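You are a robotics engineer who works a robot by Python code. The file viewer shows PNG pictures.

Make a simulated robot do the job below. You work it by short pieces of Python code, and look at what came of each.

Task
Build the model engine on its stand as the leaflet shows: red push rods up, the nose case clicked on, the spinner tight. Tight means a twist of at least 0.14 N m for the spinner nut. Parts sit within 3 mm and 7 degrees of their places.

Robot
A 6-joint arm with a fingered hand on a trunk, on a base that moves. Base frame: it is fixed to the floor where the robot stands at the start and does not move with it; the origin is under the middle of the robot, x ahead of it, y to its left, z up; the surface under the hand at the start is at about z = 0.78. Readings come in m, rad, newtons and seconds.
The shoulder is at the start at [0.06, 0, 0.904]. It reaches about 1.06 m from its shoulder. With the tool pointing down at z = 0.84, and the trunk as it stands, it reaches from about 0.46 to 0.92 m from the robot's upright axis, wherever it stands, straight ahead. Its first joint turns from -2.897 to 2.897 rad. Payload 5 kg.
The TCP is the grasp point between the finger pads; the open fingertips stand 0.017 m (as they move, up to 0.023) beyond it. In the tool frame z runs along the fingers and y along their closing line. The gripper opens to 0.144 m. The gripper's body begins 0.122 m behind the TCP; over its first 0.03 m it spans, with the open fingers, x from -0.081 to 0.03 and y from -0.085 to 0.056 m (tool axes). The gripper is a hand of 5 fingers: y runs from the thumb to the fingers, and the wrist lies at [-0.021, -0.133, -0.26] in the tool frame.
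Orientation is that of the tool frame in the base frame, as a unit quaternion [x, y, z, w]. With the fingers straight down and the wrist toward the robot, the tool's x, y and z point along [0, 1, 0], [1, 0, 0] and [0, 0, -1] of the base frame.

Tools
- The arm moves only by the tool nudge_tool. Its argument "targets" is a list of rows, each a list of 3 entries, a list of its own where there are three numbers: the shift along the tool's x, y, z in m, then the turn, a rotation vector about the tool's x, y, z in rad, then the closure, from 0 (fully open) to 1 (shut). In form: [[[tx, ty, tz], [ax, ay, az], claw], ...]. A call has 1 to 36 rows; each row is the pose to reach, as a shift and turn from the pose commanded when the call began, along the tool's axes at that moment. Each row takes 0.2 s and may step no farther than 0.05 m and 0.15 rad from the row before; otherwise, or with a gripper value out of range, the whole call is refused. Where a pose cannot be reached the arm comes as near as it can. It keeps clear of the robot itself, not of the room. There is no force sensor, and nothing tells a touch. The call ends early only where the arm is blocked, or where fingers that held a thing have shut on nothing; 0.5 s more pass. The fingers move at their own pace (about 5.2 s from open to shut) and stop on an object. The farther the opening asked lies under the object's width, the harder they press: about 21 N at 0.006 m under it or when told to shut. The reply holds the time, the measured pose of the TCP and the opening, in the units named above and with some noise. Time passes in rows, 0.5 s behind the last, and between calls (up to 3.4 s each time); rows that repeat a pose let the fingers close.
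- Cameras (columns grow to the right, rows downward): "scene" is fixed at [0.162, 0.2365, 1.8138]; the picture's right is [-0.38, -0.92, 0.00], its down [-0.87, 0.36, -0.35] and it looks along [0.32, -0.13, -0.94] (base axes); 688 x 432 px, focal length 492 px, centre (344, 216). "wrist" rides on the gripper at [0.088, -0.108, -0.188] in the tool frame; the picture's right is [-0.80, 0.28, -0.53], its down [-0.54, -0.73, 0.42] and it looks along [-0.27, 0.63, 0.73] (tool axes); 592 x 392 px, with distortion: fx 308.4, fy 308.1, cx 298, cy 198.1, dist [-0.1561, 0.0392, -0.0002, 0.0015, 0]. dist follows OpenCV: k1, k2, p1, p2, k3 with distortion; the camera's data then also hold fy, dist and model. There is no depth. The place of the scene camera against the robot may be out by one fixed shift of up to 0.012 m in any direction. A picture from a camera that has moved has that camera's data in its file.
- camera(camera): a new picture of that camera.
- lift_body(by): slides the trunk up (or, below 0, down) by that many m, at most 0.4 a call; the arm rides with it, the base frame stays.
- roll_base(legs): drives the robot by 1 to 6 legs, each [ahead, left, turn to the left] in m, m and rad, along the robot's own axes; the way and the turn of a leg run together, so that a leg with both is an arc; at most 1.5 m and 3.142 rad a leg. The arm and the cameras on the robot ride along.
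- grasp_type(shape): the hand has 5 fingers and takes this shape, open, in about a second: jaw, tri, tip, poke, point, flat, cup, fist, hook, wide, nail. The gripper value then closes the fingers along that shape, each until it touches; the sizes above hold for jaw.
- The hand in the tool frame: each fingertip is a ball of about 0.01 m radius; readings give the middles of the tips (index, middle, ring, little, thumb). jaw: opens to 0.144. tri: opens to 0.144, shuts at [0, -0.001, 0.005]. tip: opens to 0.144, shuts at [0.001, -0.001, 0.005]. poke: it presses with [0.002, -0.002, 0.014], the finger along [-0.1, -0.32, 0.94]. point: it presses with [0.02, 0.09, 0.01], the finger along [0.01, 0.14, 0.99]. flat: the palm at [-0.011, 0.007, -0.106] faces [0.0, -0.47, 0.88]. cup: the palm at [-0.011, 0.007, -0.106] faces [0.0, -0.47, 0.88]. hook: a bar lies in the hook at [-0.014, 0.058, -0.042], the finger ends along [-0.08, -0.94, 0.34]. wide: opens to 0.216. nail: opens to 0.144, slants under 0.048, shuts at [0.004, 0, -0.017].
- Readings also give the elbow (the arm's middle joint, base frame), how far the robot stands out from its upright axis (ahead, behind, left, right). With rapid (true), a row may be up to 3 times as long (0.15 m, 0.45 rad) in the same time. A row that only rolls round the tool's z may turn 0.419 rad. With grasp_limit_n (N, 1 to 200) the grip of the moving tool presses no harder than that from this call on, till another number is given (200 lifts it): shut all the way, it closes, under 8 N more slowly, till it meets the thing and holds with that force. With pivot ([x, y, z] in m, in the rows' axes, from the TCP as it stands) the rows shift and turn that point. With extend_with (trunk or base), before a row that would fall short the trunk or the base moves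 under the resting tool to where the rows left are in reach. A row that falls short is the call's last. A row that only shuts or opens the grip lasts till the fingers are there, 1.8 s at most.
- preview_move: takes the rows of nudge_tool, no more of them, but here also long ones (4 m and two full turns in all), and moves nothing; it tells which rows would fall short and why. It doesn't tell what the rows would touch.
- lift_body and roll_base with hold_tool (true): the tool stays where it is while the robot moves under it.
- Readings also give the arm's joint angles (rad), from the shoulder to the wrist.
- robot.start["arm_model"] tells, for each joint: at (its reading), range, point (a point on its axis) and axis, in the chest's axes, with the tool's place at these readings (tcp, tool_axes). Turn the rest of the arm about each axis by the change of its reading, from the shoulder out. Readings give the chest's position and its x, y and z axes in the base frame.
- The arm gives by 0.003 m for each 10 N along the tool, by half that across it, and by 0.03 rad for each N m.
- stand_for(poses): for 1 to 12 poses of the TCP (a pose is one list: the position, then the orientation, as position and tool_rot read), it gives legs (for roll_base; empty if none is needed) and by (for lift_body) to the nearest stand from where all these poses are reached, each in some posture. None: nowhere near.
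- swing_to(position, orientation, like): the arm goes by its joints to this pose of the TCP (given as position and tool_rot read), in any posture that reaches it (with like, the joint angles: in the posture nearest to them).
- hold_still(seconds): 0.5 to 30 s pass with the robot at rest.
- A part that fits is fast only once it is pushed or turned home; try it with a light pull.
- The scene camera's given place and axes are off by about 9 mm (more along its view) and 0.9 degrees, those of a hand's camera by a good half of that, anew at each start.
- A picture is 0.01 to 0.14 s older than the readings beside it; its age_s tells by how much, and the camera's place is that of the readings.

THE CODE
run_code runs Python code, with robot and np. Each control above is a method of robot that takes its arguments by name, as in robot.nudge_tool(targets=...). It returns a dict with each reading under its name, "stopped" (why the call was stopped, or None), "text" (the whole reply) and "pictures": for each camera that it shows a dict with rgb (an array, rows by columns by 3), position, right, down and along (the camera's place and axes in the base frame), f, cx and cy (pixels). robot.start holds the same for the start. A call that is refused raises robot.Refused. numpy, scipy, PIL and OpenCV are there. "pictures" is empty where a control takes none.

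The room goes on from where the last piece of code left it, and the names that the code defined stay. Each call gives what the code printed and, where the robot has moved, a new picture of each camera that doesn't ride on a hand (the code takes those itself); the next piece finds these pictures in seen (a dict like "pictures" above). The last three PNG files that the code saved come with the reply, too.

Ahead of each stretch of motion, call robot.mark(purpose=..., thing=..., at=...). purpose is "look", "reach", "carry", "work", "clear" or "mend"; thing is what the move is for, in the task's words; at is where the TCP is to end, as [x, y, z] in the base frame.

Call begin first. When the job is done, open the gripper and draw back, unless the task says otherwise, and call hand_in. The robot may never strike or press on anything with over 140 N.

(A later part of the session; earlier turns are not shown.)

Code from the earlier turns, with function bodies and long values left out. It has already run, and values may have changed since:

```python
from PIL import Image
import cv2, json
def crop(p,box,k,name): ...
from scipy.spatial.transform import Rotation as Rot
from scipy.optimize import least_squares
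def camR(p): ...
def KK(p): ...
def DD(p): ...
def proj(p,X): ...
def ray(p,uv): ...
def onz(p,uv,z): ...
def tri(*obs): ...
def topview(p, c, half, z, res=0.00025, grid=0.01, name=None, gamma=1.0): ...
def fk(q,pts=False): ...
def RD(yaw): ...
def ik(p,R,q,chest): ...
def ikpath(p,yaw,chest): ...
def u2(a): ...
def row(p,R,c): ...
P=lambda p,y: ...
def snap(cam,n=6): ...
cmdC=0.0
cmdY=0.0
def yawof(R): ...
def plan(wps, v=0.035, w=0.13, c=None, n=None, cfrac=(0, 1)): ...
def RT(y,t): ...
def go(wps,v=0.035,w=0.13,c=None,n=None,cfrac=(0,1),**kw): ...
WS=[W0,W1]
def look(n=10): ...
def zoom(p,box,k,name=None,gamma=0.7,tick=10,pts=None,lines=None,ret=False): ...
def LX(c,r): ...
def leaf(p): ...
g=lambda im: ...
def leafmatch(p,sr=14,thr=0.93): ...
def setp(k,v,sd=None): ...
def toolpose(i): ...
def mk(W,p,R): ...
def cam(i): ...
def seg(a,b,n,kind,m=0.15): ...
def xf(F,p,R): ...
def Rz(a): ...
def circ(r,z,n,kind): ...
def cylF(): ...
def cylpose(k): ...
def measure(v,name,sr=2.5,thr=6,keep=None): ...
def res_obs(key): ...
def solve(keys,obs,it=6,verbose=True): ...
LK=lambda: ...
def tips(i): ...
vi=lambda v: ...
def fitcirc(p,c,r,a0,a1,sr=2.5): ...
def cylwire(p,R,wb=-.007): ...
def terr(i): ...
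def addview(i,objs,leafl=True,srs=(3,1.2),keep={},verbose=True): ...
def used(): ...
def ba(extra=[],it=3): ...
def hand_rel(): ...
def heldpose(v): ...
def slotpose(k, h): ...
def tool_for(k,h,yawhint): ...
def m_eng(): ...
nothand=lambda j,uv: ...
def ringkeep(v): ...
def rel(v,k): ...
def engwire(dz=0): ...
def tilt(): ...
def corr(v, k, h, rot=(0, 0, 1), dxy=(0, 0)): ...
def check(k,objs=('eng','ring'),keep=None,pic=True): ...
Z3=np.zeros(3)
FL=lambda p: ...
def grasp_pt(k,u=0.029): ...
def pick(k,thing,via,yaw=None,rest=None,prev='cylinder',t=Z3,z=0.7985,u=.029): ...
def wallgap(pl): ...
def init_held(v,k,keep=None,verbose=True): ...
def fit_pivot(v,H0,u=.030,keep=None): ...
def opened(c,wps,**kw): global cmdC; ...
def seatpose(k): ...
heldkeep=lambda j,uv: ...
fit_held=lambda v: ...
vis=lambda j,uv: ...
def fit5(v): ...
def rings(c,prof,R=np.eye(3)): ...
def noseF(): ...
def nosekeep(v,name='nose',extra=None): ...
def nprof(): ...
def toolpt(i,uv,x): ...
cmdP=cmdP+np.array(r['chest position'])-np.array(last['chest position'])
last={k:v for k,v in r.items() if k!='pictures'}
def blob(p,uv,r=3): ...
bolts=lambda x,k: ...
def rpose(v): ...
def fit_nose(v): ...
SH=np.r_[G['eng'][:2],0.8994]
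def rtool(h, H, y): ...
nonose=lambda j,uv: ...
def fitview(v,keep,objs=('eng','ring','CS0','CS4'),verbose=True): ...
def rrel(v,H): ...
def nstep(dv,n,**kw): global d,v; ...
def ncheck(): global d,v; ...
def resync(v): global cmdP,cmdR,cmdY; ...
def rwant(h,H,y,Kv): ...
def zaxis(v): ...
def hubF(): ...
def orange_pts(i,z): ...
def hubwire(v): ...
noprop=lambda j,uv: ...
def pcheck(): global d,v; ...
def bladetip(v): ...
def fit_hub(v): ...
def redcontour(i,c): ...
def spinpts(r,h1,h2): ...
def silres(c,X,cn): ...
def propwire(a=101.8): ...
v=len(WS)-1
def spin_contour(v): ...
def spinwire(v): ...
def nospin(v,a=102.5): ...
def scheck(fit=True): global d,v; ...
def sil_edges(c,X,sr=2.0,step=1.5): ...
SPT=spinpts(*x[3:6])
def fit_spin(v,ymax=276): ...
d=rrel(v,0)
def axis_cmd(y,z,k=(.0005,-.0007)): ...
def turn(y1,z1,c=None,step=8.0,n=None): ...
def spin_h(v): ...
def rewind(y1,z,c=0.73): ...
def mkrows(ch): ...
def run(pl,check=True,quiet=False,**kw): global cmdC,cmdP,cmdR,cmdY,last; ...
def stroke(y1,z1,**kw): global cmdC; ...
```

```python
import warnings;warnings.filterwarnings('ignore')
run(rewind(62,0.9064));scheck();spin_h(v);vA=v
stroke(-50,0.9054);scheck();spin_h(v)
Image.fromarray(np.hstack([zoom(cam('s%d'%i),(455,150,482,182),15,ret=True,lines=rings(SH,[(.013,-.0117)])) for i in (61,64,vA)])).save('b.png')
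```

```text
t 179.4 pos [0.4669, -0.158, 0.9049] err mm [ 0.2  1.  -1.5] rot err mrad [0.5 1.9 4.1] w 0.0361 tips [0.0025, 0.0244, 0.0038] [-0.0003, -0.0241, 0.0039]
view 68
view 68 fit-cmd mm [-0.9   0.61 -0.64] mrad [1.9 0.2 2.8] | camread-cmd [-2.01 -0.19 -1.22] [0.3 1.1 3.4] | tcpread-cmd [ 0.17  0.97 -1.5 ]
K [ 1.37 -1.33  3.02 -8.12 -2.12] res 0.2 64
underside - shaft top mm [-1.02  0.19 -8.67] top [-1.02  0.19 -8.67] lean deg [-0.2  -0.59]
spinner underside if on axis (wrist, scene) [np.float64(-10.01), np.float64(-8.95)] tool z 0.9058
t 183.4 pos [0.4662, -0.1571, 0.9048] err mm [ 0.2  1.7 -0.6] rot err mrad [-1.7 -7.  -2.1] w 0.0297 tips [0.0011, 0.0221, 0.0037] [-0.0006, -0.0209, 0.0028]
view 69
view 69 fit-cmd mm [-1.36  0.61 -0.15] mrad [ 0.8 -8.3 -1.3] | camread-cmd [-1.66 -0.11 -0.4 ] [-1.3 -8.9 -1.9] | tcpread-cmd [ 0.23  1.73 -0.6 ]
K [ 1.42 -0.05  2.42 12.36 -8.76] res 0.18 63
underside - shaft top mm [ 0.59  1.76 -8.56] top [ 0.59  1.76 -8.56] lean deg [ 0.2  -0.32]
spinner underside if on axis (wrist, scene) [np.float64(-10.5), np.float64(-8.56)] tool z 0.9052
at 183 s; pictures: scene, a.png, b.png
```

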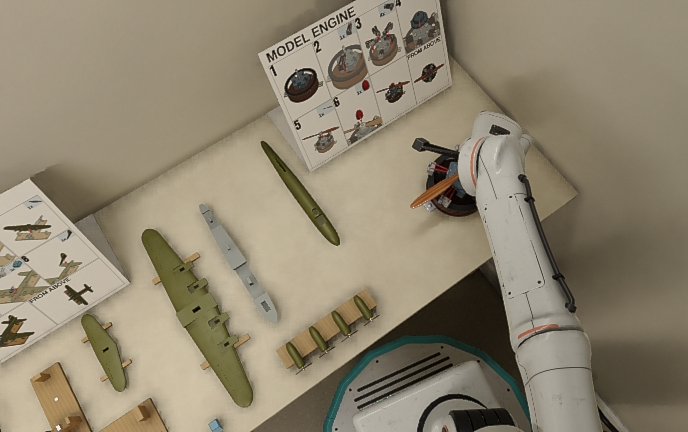

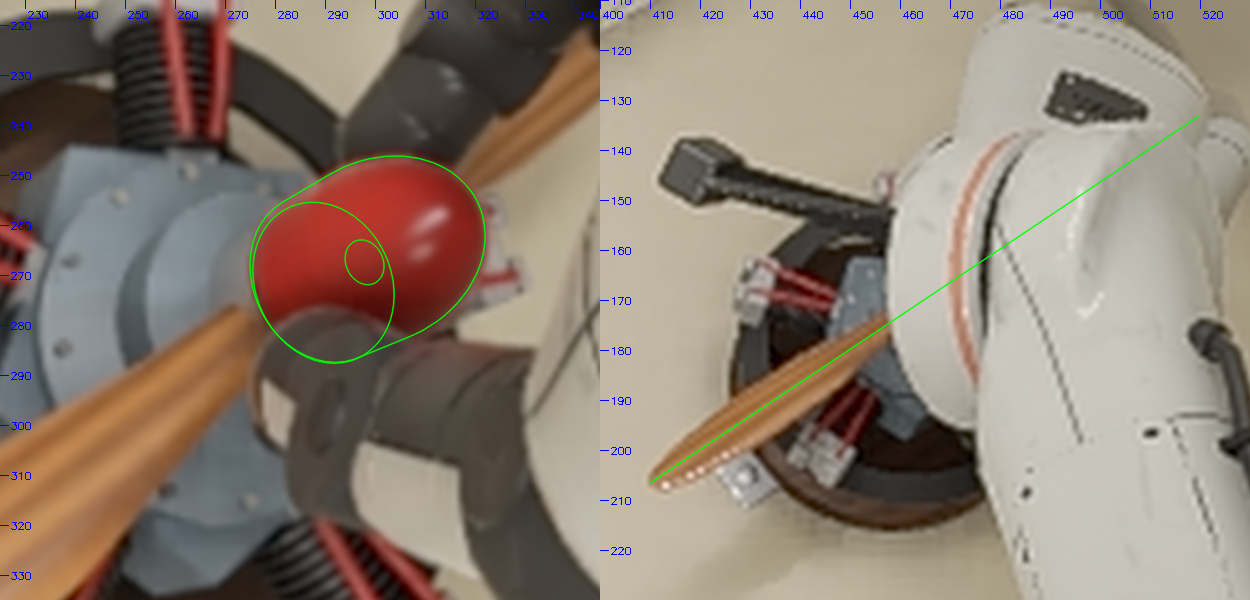

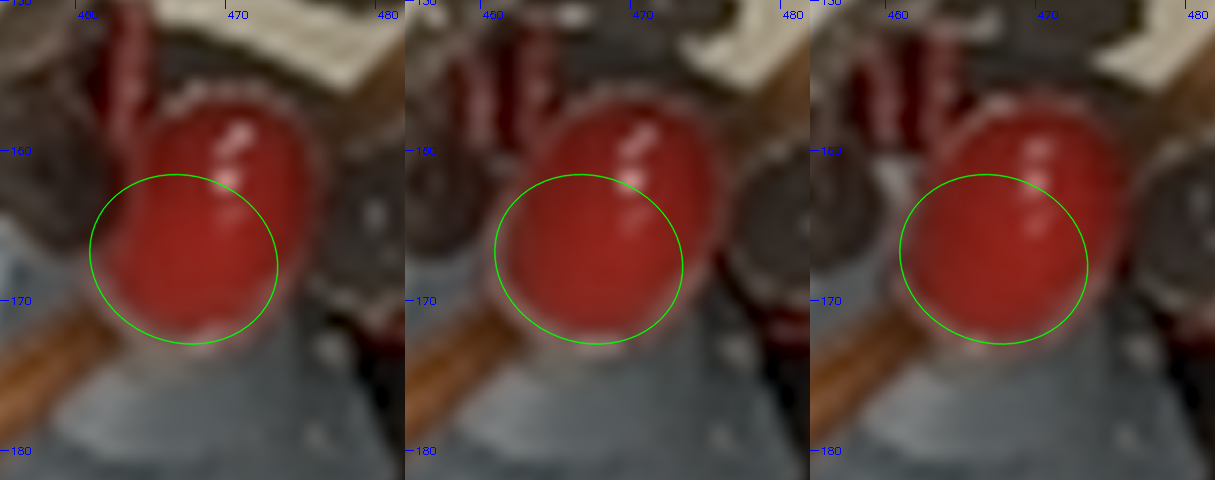

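```python
run(turn(-155,0.9049,c=.92));scheck();spin_h(v)
```

```text
t 187.0 pos [0.4661, -0.1584, 0.9049] err mm [0.3 0.3 0. ] rot err mrad [ 0.   0.  -4.4] w 0.0289 tips [0.0019, 0.0211, 0.0039] [-0.0006, -0.0209, 0.0028]
view 70
view 70 fit-cmd mm [-0.61  0.26 -0.34] mrad [ 0.2  2.6 -3.9] | camread-cmd [-0.66  0.32 -0.31] [ 1.5  1.8 -4.7] | tcpread-cmd [0.29 0.3  0.  ]
K [ 2.42 -1.05  1.88 15.7  37.63] res 0.16 53
underside - shaft top mm [ 2.44 -1.6  -8.72] top [ 2.44 -1.6  -8.72] lean deg [-1.57  1.74]
spinner underside if on axis (wrist, scene) [np.float64(-10.99), nan] tool z 0.9046
at 187 s; pictures: scene, a.png
```

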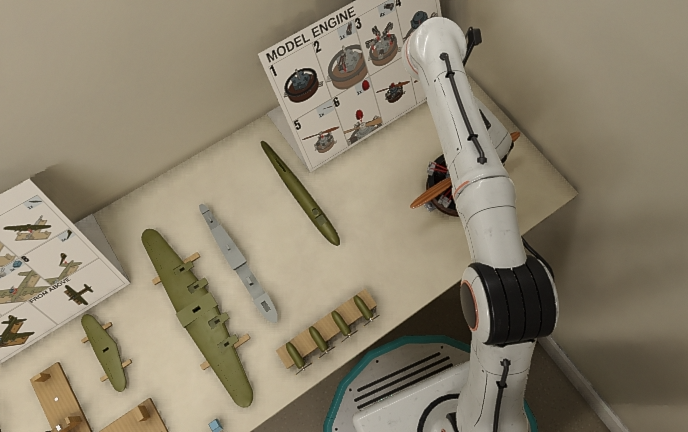

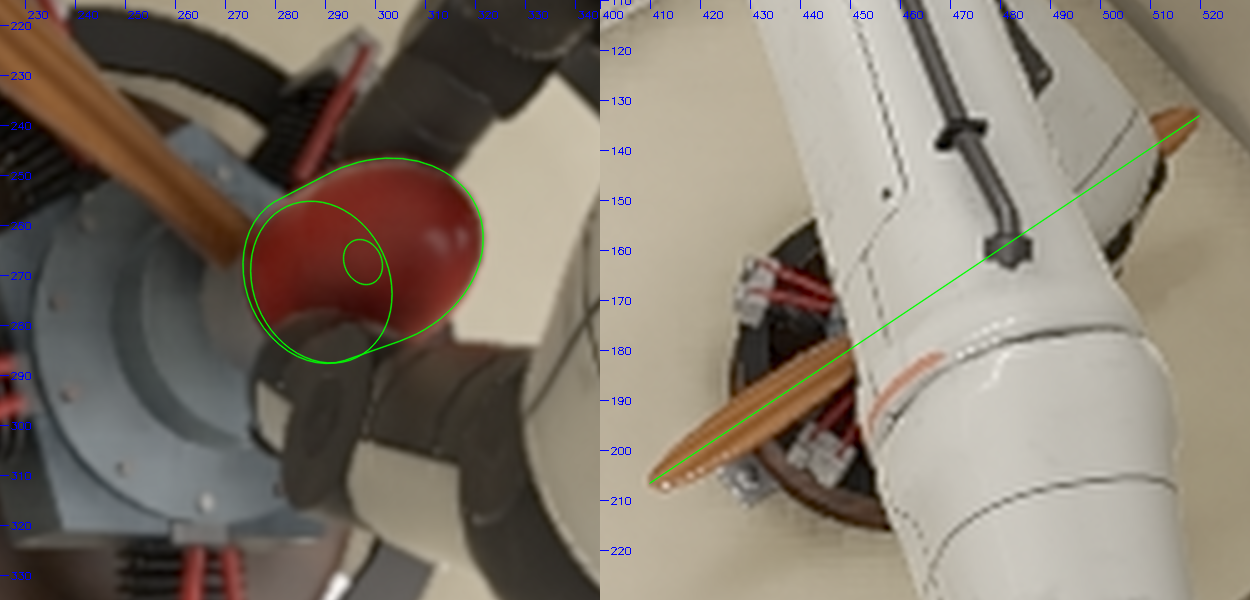

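```python
def twist(v):
    r=WS[v]['r'];f=lambda R:1e3*Rot.from_matrix(R@r['cmdR'].T).as_rotvec()[2]
    a=[f(toolpose(v)[1]),f(WS[v]['T0'][1]),f(Rot.from_quat(r['tool_rot']).as_matrix())];sh=(r['fingertips'][0][0]-r['fingertips'][4][0])*1e3
    print('>> yaw',round(yawof(r['cmdR'])),'lag mrad',np.round(a,1),'finger shear mm',round(sh,1));return np.mean(a),sh
def tcheck():
    global v,d
    look();v=len(WS)-1;fitview(v,nospin(v),objs=('eng','ring','CS0','CS1','CS2','CS3','CS4'),verbose=False);d=np.array([0,0,-.011]);spin_h(v)
    Image.fromarray(np.hstack([zoom(cam(v),(225,205,355,335),5,ret=True),zoom(cam('s%d'%v),(400,105,530,235),5,ret=True,lines=propwire())])).save('a.png');return twist(v)
run(rewind(62,0.9053))
stroke(0,0.9047);lag,sh=tcheck()
for y in (-52,-104,-155):
    if lag>4.5 or sh>3.5 or last['stopped']: break
    run(turn(y,cmdP[2]-.0002));lag,sh=tcheck()
```

```text
t 192.4 pos [0.4673, -0.1606, 0.9048] err mm [ 0.6 -1.6 -0.5] rot err mrad [ 0.5 -6.3 -2.2] w 0.0343 tips [0.0015, 0.023, 0.0044] [0.0017, -0.0246, 0.0032]
t 195.5 pos [0.4665, -0.1584, 0.9052] err mm [0.1 0.7 0.5] rot err mrad [ 2.8 -5.7 -2.8] w 0.0261 tips [0.0009, 0.0198, 0.005] [-0.0015, -0.0213, 0.0032]
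view 71
view 71 fit-cmd mm [-0.7  -0.44  0.1 ] mrad [ 2.  -6.9  1.4] | camread-cmd [-0.42 -0.11 -0.77] [ 2.  -4.6 -0.4] | tcpread-cmd [0.14 0.66 0.5 ]
spinner underside if on axis (wrist, scene) [np.float64(-10.72), np.float64(-9.0)] tool z 0.9048
>> yaw 0 lag mrad [ 1.4 -0.4 -2.8] finger shear mm 2.4
t 197.5 pos [0.4659, -0.1597, 0.9031] err mm [-0.1 -0.9 -1.4] rot err mrad [-1.9 -0.7 -1.4] w 0.027 tips [0.001, 0.0212, 0.0056] [0.0012, -0.0215, 0.003]
view 72
view 72 fit-cmd mm [-1.84 -1.    0.37] mrad [-1.4 -3.1 -1. ] | camread-cmd [-2.5  -1.58  0.14] [-3.2 -3.6 -0.5] | tcpread-cmd [-0.05 -0.89 -1.4 ]
spinner underside if on axis (wrist, scene) [np.float64(-11.19), np.float64(-18.66)] tool z 0.9049
>> yaw -52 lag mrad [-1.  -0.5 -1.4] finger shear mm -0.2
t 199.6 pos [0.4652, -0.1583, 0.9043] err mm [-0.4  0.6  0. ] rot err mrad [-4.2 -1.5 -2.4] w 0.0265 tips [0.001, 0.0212, 0.0056] [0.0013, -0.022, 0.0034]
view 73
view 73 fit-cmd mm [-1.9   0.2   0.09] mrad [-6.  -1.7 -1.5] | camread-cmd [-1.69  1.31  2.22] [-6.7 -2.2 -0.6] | tcpread-cmd [-0.44  0.6   0.  ]
spinner underside if on axis (wrist, scene) [np.float64(-11.43), np.float64(-0.13)] tool z 0.9044
>> yaw -104 lag mrad [-1.5 -0.6 -2.4] finger shear mm -0.3
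t 201.5 pos [0.4655, -0.1578, 0.9041] err mm [-0.3  0.9  0. ] rot err mrad [-6.6 -2.9 -6. ] w 0.0266 tips [0.001, 0.0212, 0.0056] [0.0013, -0.022, 0.0034]
view 74
view 74 fit-cmd mm [-1.64  1.27  0.13] mrad [-7.6 -2.7 -3.8] | camread-cmd [-1.92  1.86  1.18] [-5.3 -2.5 -2.6] | tcpread-cmd [-0.31  0.9   0.  ]
spinner underside if on axis (wrist, scene) [np.float64(-11.39), nan] tool z 0.9042
>> yaw -155 lag mrad [-3.8 -2.6 -6. ] finger shear mm -0.3
at 202 s; pictures: scene, a.png
```

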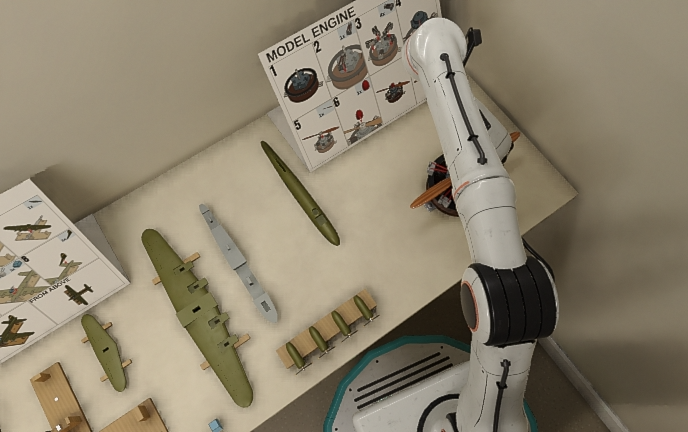

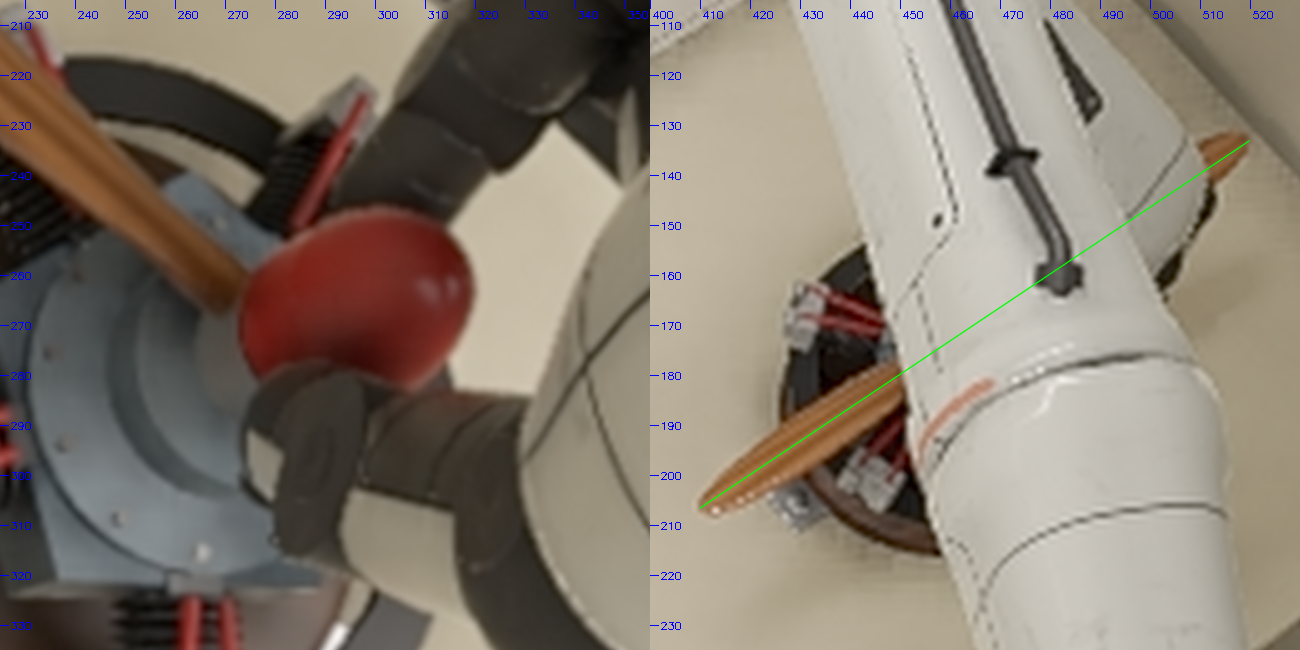

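```python
def dome_h(v):
    c=cam(v);h=-.010
    for sr in (3,1.3):
        cn=sil_edges(c,SPT+SH+[0,0,h],sr,.7);c0=proj(c,SH+[0,0,h+.02]);a=np.degrees(np.arctan2(*(cn-c0).T[::-1]));cn=cn[(a>-35)&(a<15)]
        h=least_squares(lambda x:silres(c,SPT+SH+[0,0,x[0]],cn),[h],loss='cauchy',f_scale=.4,x_scale=.001).x[0]
    return round(h*1e3,2)
print('-155:',[dome_h(i) for i in (63,65,67,70,74)],'62:',[dome_h(i) for i in (61,64,68)],'others',[(i,dome_h(i)) for i in (62,66,69,71,72,73)])
def sideview(i):
    c=cam(i);w=(SH-c['position'])[:2];w/=np.linalg.norm(w);r=np.array([w[1],-w[0],0]);a,b=np.meshgrid(np.arange(-.018,.018,.00015),np.arange(.04,-.06,-.00015))
    uv=proj(c,SH+a[...,None]*r+b[...,None]*np.array([0,0,1.])).astype(np.float32);im=cv2.remap(c['flt'],uv[...,0],uv[...,1],cv2.INTER_CUBIC);im=(255*(np.clip(im,0,255)/255)**.6).astype(np.uint8);im[::67,::4]=(0,255,0);return im
Image.fromarray(np.hstack([sideview(i) for i in (63,65,67,70,74)])).save('a.png')
```

```text
-155: [np.float64(-8.25), np.float64(-9.6), np.float64(-10.27), np.float64(-11.11), np.float64(-11.5)] 62: [np.float64(-7.6), np.float64(-8.39), np.float64(-9.96)] others [(62, np.float64(-8.8)), (66, np.float64(-9.54)), (69, np.float64(-10.41)), (71, np.float64(-10.85)), (72, np.float64(-11.31)), (73, np.float64(-11.47))]
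at 202 s; pictures: a.png
```

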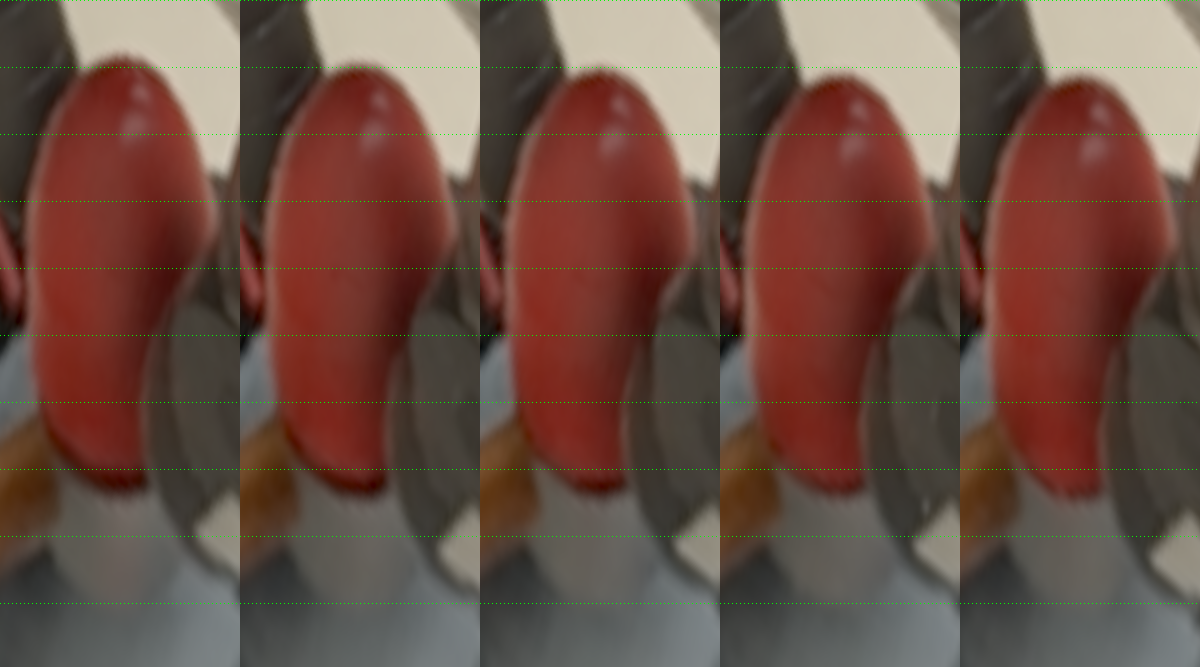

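```python
run(rewind(62,0.9051))
stroke(15,0.9046);lag,sh=tcheck();print(dome_h(v))
for y in (-28,-71,-113,-155):
    if lag>3.5 or sh>3.2 or last['stopped']: break
    run(turn(y,cmdP[2]-.0001));lag,sh=tcheck();print(dome_h(v))
```

```text
t 207.1 pos [0.4683, -0.1591, 0.9052] err mm [ 1.6 -0.1  0.1] rot err mrad [-3.9  1.  -2.2] w 0.0371 tips [0.0016, 0.0233, 0.0036] [0.0009, -0.0241, 0.0023]
t 209.2 pos [0.4679, -0.1591, 0.905] err mm [ 1.4 -0.   0.4] rot err mrad [ 6.8  2.3 -3.6] w 0.0284 tips [0.001, 0.0198, 0.0041] [-0.001, -0.0226, 0.0035]
view 75
view 75 fit-cmd mm [-0.79  0.17  0.49] mrad [ 5.6 -0.1 -4. ] | camread-cmd [-1.08  1.25  0.98] [ 5.   0.3 -3.2] | tcpread-cmd [ 1.36 -0.04  0.4 ]
spinner underside if on axis (wrist, scene) [np.float64(-11.72), np.float64(-10.15)] tool z 0.9051
>> yaw 15 lag mrad [-4.  -3.2 -3.6] finger shear mm 2.0
-11.87
t 211.1 pos [0.4659, -0.1585, 0.9048] err mm [-0.3  0.5  0.3] rot err mrad [ 1.4 -6.2 -1.6] w 0.0287 tips [0.0012, 0.0209, 0.0049] [-0.001, -0.0226, 0.0035]
view 76
view 76 fit-cmd mm [-1.07 -0.13  0.79] mrad [ 4.3 -5.7 -0.3] | camread-cmd [-1.46 -0.3   1.25] [ 2.6 -5.2 -1.6] | tcpread-cmd [-0.28  0.5   0.3 ]
spinner underside if on axis (wrist, scene) [np.float64(-11.28), np.float64(-7.99)] tool z 0.9053
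>> yaw -28 lag mrad [-0.3 -1.6 -1.6] finger shear mm 2.2
-12.38
t 212.8 pos [0.4652, -0.1587, 0.905] err mm [-0.6  0.1  0.6] rot err mrad [-3.6 -2.6 -4.3] w 0.0272 tips [0.0012, 0.0209, 0.0049] [0.0016, -0.0216, 0.0026]
view 77
view 77 fit-cmd mm [-1.77 -0.34  0.95] mrad [-3.5 -1.6 -3.3] | camread-cmd [-2.39 -0.53  1.38] [-4.8 -1.2 -2.8] | tcpread-cmd [-0.6  0.1  0.6]
spinner underside if on axis (wrist, scene) [np.float64(-11.84), nan] tool z 0.9053
>> yaw -71 lag mrad [-3.3 -2.8 -4.3] finger shear mm -0.4
-11.84
t 214.3 pos [0.4654, -0.1586, 0.9046] err mm [-0.2  0.3  0.3] rot err mrad [-6.3 -0.8 -3.2] w 0.0289 tips [0.0016, 0.0206, 0.0051] [0.0012, -0.0218, 0.0032]
view 78
view 78 fit-cmd mm [-2.1   0.18 -0.13] mrad [-5.4 -0.  -4.5] | camread-cmd [-2.11 -0.45 -0.37] [-5.8 -0.4 -2.2] | tcpread-cmd [-0.23  0.29  0.3 ]
spinner underside if on axis (wrist, scene) [np.float64(-12.36), np.float64(-15.88)] tool z 0.9042
>> yaw -113 lag mrad [-4.5 -2.2 -3.2] finger shear mm 0.4
-12.49
t 216.0 pos [0.4654, -0.1589, 0.9047] err mm [-0.4 -0.2  0.5] rot err mrad [-1.1 -1.7 -4.4] w 0.029 tips [0.0016, 0.0206, 0.0051] [0.0013, -0.0206, 0.0029]
view 79
view 79 fit-cmd mm [-1.41  1.07 -0.27] mrad [-2.6  2.5 -2.5] | camread-cmd [-1.54  0.57 -0.  ] [-2.6  2.1 -1.1] | tcpread-cmd [-0.41 -0.2   0.5 ]
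spinner underside if on axis (wrist, scene) [np.float64(-12.43), nan] tool z 0.9039
>> yaw -155 lag mrad [-2.5 -1.1 -4.4] finger shear mm 0.3
-12.51
at 216 s; pictures: scene, a.png
```

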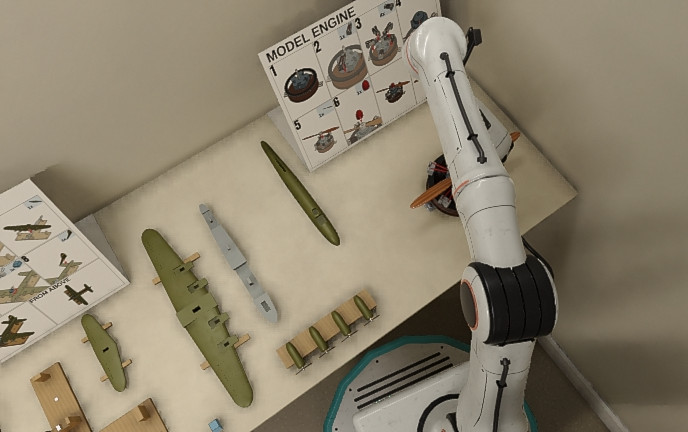

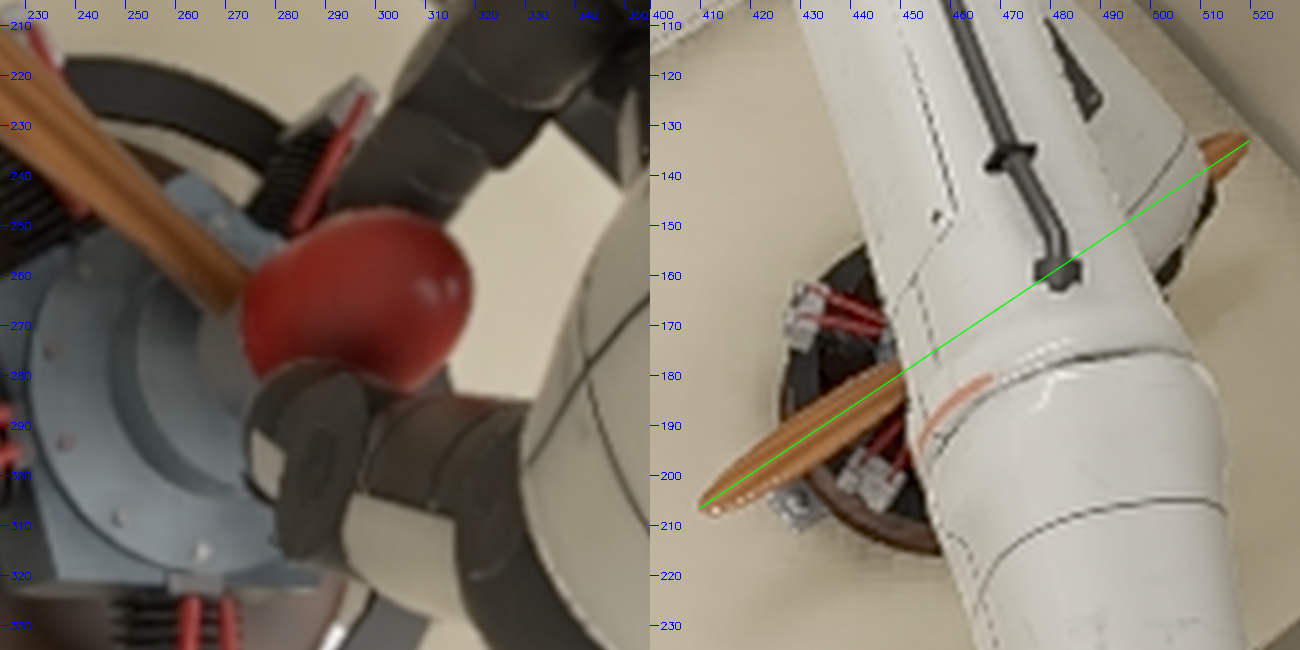

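```python
run(rewind(62,0.9046))
stroke(0,0.9040);lag,sh=tcheck();print(dome_h(v))
for y in (-52,-104,-155):
    if lag>1.5 or sh>3.2 or last['stopped']: break
    run(turn(y,cmdP[2]-.0001));lag,sh=tcheck();print(dome_h(v))
```

```text
t 221.4 pos [0.4664, -0.1597, 0.9044] err mm [-0.3 -0.7 -0.2] rot err mrad [-3.4 -5.3 -0.3] w 0.0372 tips [0.001, 0.0254, 0.0039] [-0.0002, -0.0241, 0.0029]
t 224.0 pos [0.4657, -0.1579, 0.9059] err mm [-0.7  1.2  1.9] rot err mrad [1.4 4.2 0. ] w 0.0308 tips [0.0015, 0.0211, 0.0036] [0.0002, -0.0221, 0.0032]
view 80
view 80 fit-cmd mm [-1.14 -0.11  0.76] mrad [1.9 2.3 3.9] | camread-cmd [-1.34 -0.12  1.67] [0.7 2.5 0.9] | tcpread-cmd [-0.66  1.16  1.9 ]
spinner underside if on axis (wrist, scene) [np.float64(-12.18), np.float64(-10.62)] tool z 0.9048
>> yaw 0 lag mrad [3.9 0.9 0. ] finger shear mm 1.3
-12.3
at 224 s; pictures: scene, a.png
```

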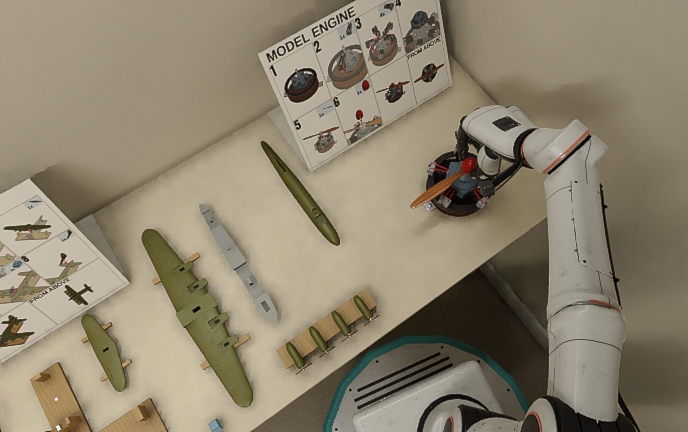

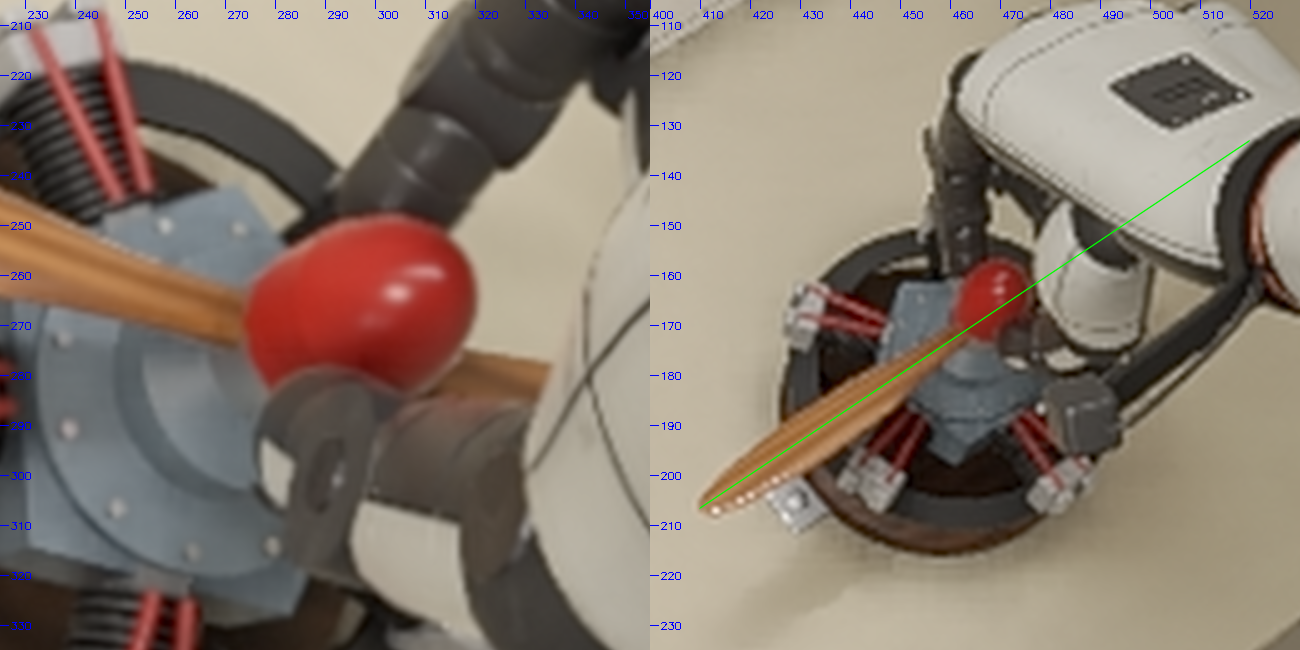

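```python
for y in (-52,-104,-155):
    run(turn(y,cmdP[2]-.0001));lag,sh=tcheck();print(dome_h(v))
    if lag>1.5 or sh>3.2 or last['stopped']: break
```

```text
t 226.0 pos [0.4665, -0.1575, 0.9047] err mm [0.5 1.3 0.8] rot err mrad [ 2.6 -7.6 -5.2] w 0.0305 tips [0.001, 0.0219, 0.004] [0.0006, -0.021, 0.0034]
view 81
view 81 fit-cmd mm [-1.48  0.14  0.89] mrad [ 3.4 -7.8 -4.1] | camread-cmd [-2.7   0.27  0.36] [ 2.3 -7.1 -4.5] | tcpread-cmd [0.55 1.31 0.8 ]
spinner underside if on axis (wrist, scene) [np.float64(-12.58), np.float64(-11.21)] tool z 0.9048
>> yaw -52 lag mrad [-4.1 -4.5 -5.2] finger shear mm 0.4
-12.97
t 228.1 pos [0.4664, -0.1577, 0.9043] err mm [0.8 1.2 0.5] rot err mrad [-2.5 -3.7  5.8] w 0.0298 tips [0.001, 0.0215, 0.0046] [-0.0033, -0.0207, 0.0028]
view 82
view 82 fit-cmd mm [-1.63  0.46  0.2 ] mrad [-3.7 -0.6  3.6] | camread-cmd [-1.39  1.    0.34] [-2.9 -0.9  6. ] | tcpread-cmd [0.76 1.2  0.5 ]
spinner underside if on axis (wrist, scene) [np.float64(-12.91), np.float64(-0.85)] tool z 0.904
>> yaw -104 lag mrad [3.6 6.  5.8] finger shear mm 4.3
-13.06
at 228 s; pictures: scene, a.png
```

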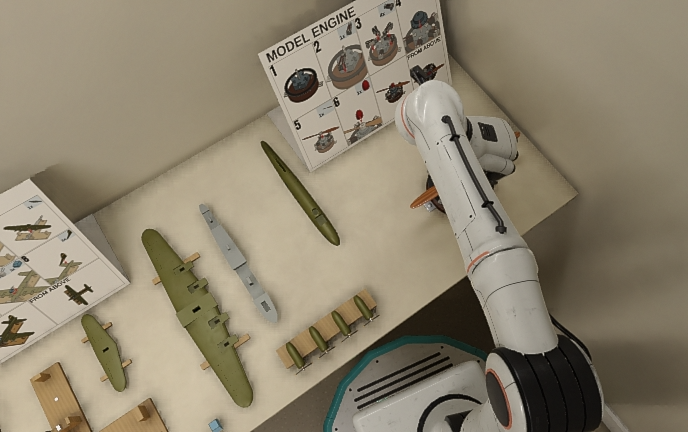

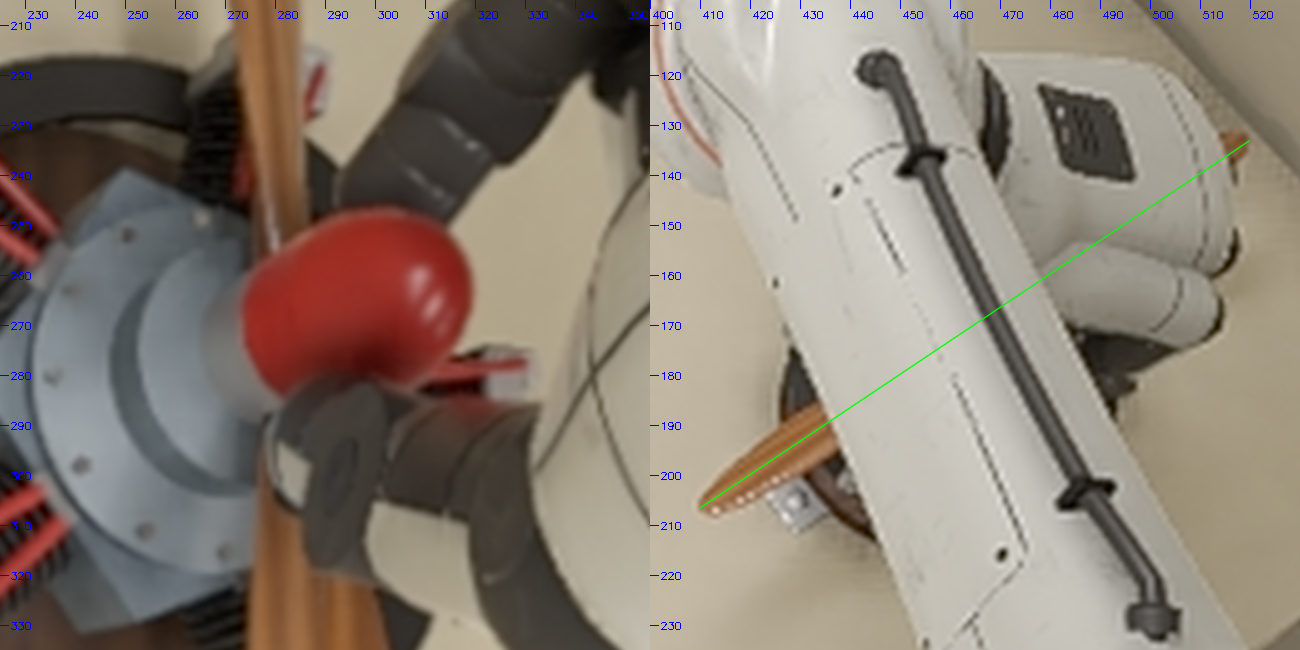

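```python
run(turn(-116,cmdP[2],n=3));lag,sh=tcheck();print(dome_h(v))
print('free baseline');b=[twist(i) for i in (62,63,65,66,67,69,70,71,72,73,74,75,76,77,78,79,80,81)];print(np.mean(b,0),np.std(b,0))
Image.fromarray(np.hstack([zoom(cam(i),(262,215,342,330),5,ret=True) for i in (78,82,v)])).save('b.png')
```

```text
t 229.1 pos [0.4646, -0.1569, 0.9032] err mm [-1.   2.  -0.6] rot err mrad [-2.4 -1.5 -0.3] w 0.0298 tips [0.001, 0.0215, 0.0046] [-0.0033, -0.0202, 0.0027]
view 83
view 83 fit-cmd mm [-3.25  1.64 -0.52] mrad [-4.9 -0.6 -1.6] | camread-cmd [-3.12  0.9   0.17] [-6.4 -0.9 -0.1] | tcpread-cmd [-1.03  1.99 -0.6 ]
spinner underside if on axis (wrist, scene) [np.float64(-12.79), np.float64(0.61)] tool z 0.9033
>> yaw -116 lag mrad [-1.6 -0.1 -0.3] finger shear mm 4.3
-12.89
free baseline
>> yaw -30 lag mrad [-2.5 -4.1 -2.7] finger shear mm 1.6
>> yaw -155 lag mrad [0.9 0.1 0.1] finger shear mm 1.2
>> yaw -155 lag mrad [ 2.4  0.4 -1.6] finger shear mm -0.8
>> yaw -70 lag mrad [-0.1  0.1  0.6] finger shear mm 0.7
>> yaw -155 lag mrad [1.2 2.1 0.1] finger shear mm -0.5
>> yaw -50 lag mrad [-1.3 -1.9 -2.1] finger shear mm 1.7
>> yaw -155 lag mrad [-3.9 -4.7 -4.4] finger shear mm 2.5
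>> yaw 0 lag mrad [ 1.4 -0.4 -2.8] finger shear mm 2.4
>> yaw -52 lag mrad [-1.  -0.5 -1.4] finger shear mm -0.2
>> yaw -104 lag mrad [-1.5 -0.6 -2.4] finger shear mm -0.3
>> yaw -155 lag mrad [-3.8 -2.6 -6. ] finger shear mm -0.3
>> yaw 15 lag mrad [-4.  -3.2 -3.6] finger shear mm 2.0
>> yaw -28 lag mrad [-0.3 -1.6 -1.6] finger shear mm 2.2
>> yaw -71 lag mrad [-3.3 -2.8 -4.3] finger shear mm -0.4
>> yaw -113 lag mrad [-4.5 -2.2 -3.2] finger shear mm 0.4
>> yaw -155 lag mrad [-2.5 -1.1 -4.4] finger shear mm 0.3
>> yaw 0 lag mrad [3.9 0.9 0. ] finger shear mm 1.3
>> yaw -52 lag mrad [-4.1 -4.5 -5.2] finger shear mm 0.4
[-1.7465  0.7889] [1.9266 1.0645]
at 229 s; pictures: scene, a.png, b.png
```

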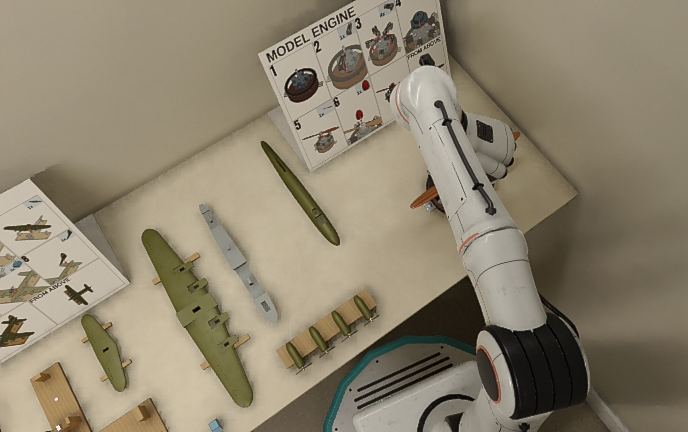

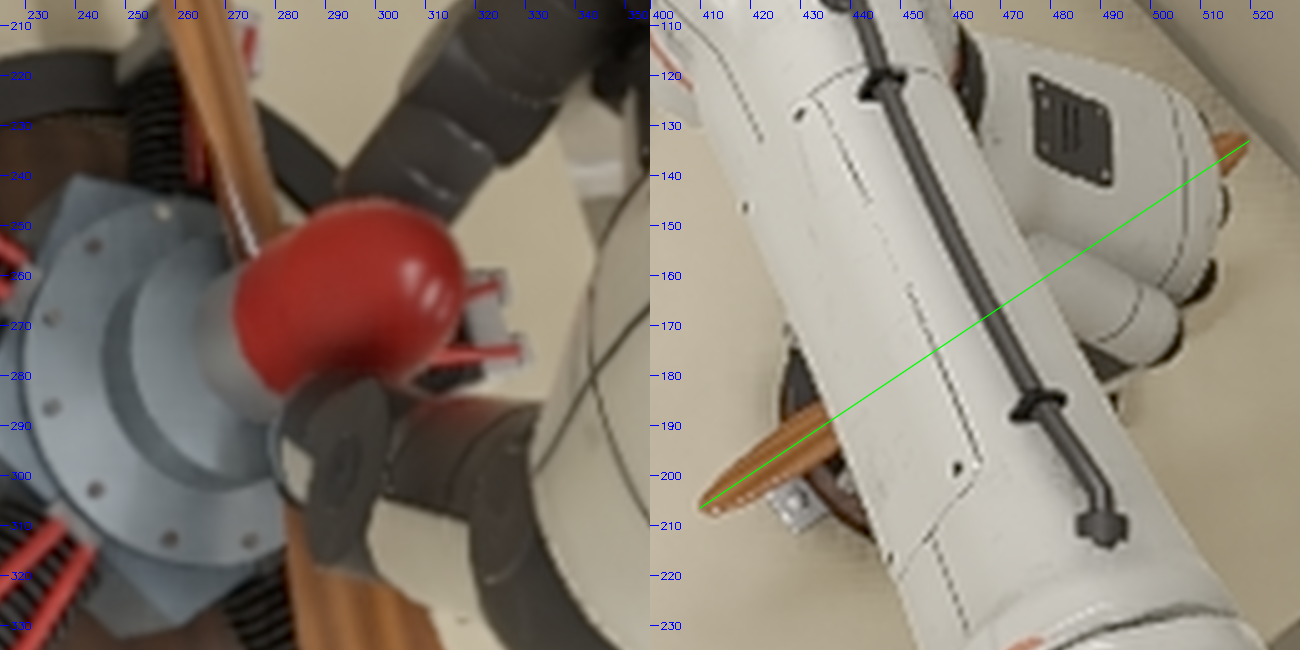

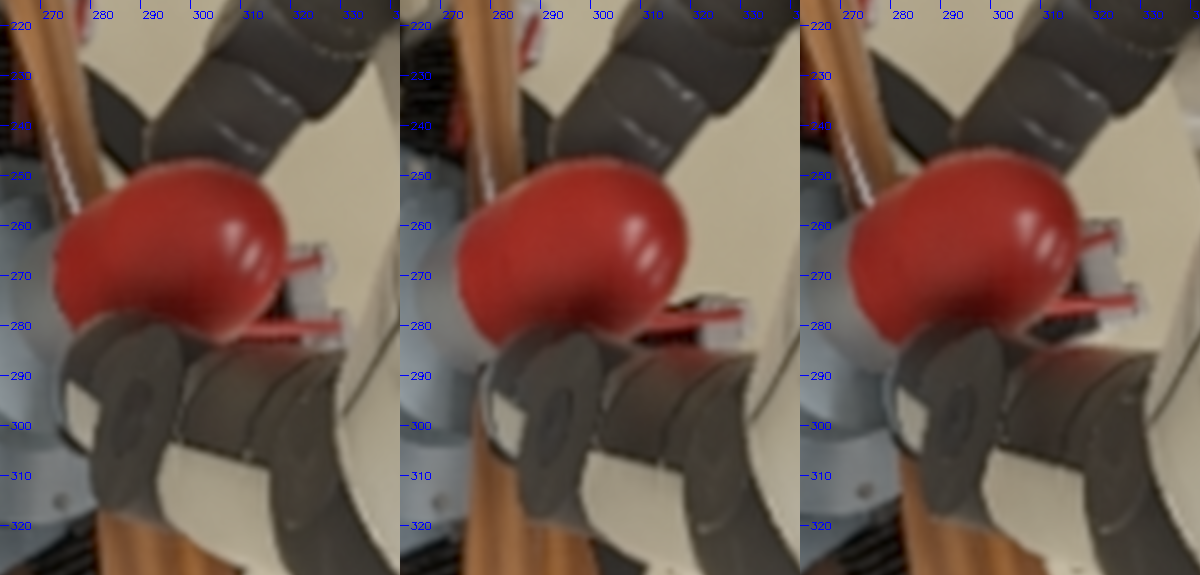

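```python
zc0=cmdP[2];za0=toolpose(v)[0][2]
go([(cmdP+[0,0,.005],cmdY)],n=3);lag,sh=tcheck();print(dome_h(v),'hand rose',(toolpose(v)[0][2]-za0)*1e3)
Image.fromarray(np.hstack([zoom(cam(i),(262,215,342,330),5,ret=True) for i in (65,83,v)])).save('b.png')
```

```text
t 230.1 pos [0.4645, -0.1559, 0.9047] err mm [-1.1  3.  -4.1] rot err mrad [-3.4  2.8 -0.3] w 0.0298 tips [0.001, 0.0215, 0.0046] [-0.002, -0.0205, 0.0028]
view 84
view 84 fit-cmd mm [-3.93  1.98 -4.97] mrad [-2.2  5.1 -0.3] | camread-cmd [-4.1   1.97 -4.78] [-1.8  4.9  1.5] | tcpread-cmd [-1.13  2.99 -4.1 ]
spinner underside if on axis (wrist, scene) [np.float64(-12.85), np.float64(3.04)] tool z 0.9038
>> yaw -116 lag mrad [-0.3  1.5 -0.3] finger shear mm 3.0
-12.98 hand rose 0.5475773419552077
at 230 s; pictures: scene, a.png, b.png
```

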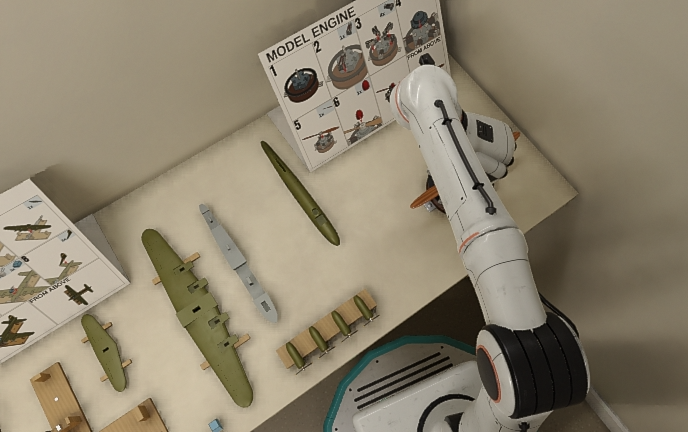

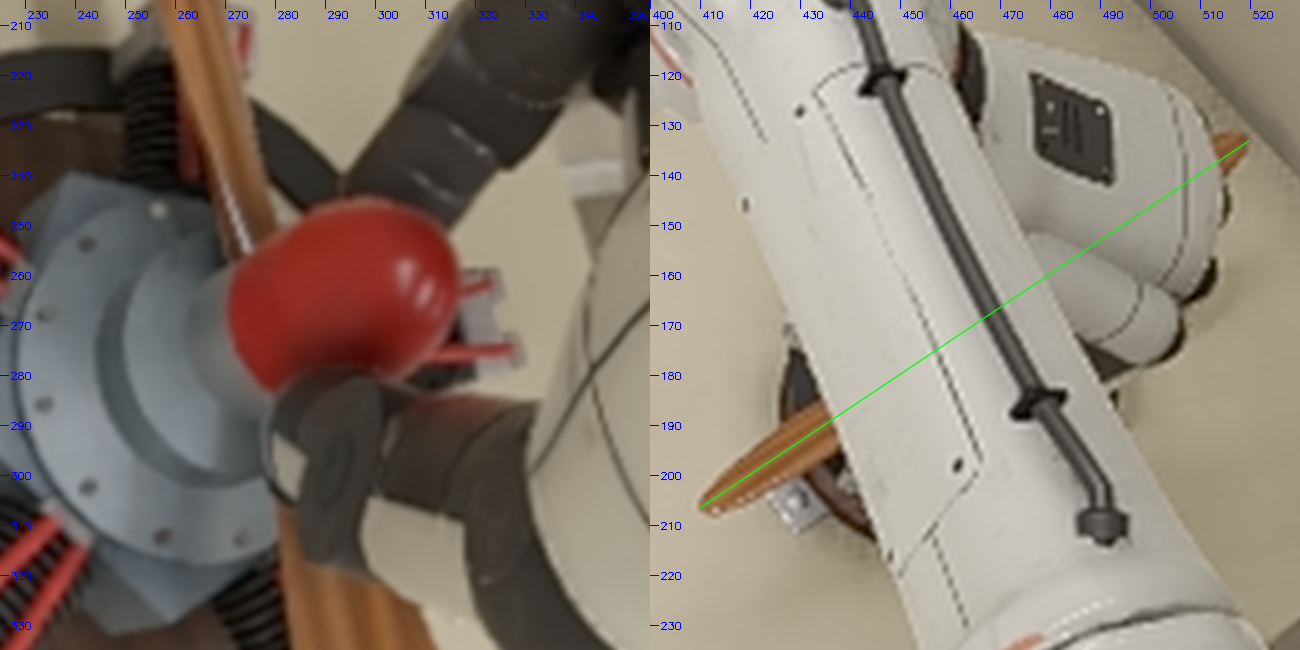

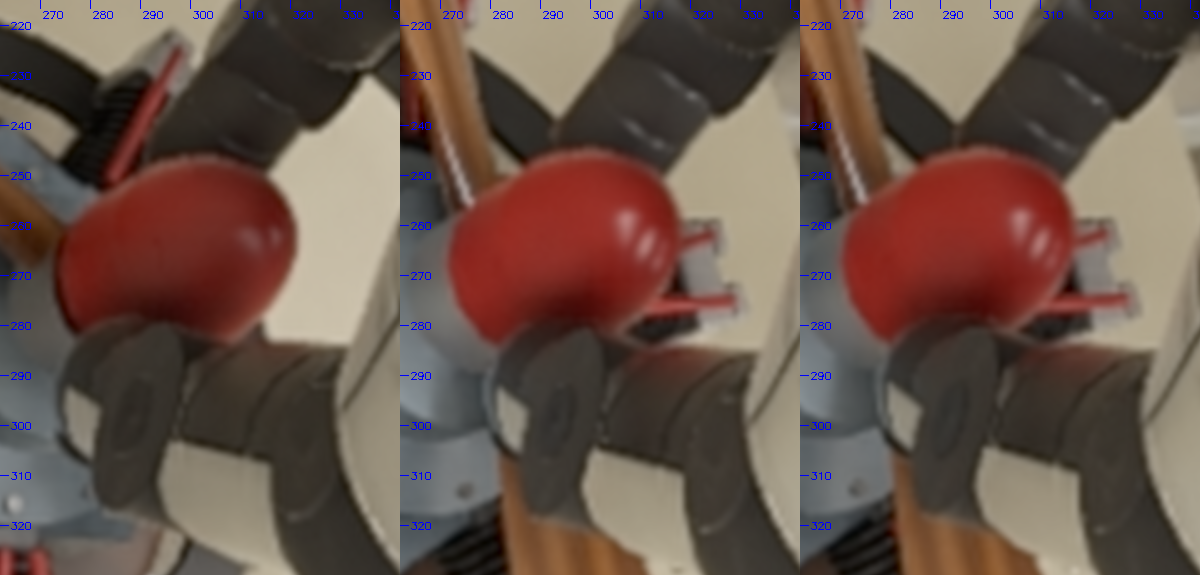

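```python
first=(np.r_[cmdP[:2],0.9038],cmdY,Z3,1.0);keepP=cmdP.copy();cmdP=first[0].copy();pl=turn(-142,0.9038,c=1.0,n=6);cmdP=keepP
run([first]+pl);lag,sh=tcheck();print(dome_h(v))
Image.fromarray(np.hstack([zoom(cam(i),(262,215,342,330),5,ret=True) for i in (79,83,v)])).save('b.png')
```

```text
t 232.2 pos [0.4643, -0.1541, 0.9017] err mm [-1.4  4.7 -2.1] rot err mrad [1.8 3.6 0.8] w 0.0298 tips [0.001, 0.0215, 0.0046] [-0.0004, -0.0201, 0.0034]
view 85
view 85 fit-cmd mm [-3.95  5.37 -1.04] mrad [ 1.8  4.  -0.5] | camread-cmd [-2.72  5.09 -0.57] [2.6 1.6 1.8] | tcpread-cmd [-1.43  4.7  -2.1 ]
spinner underside if on axis (wrist, scene) [np.float64(-12.68), np.float64(-0.44)] tool z 0.9028
>> yaw -142 lag mrad [-0.5  1.8  0.8] finger shear mm 1.4
-12.71
at 232 s; pictures: scene, a.png, b.png
```

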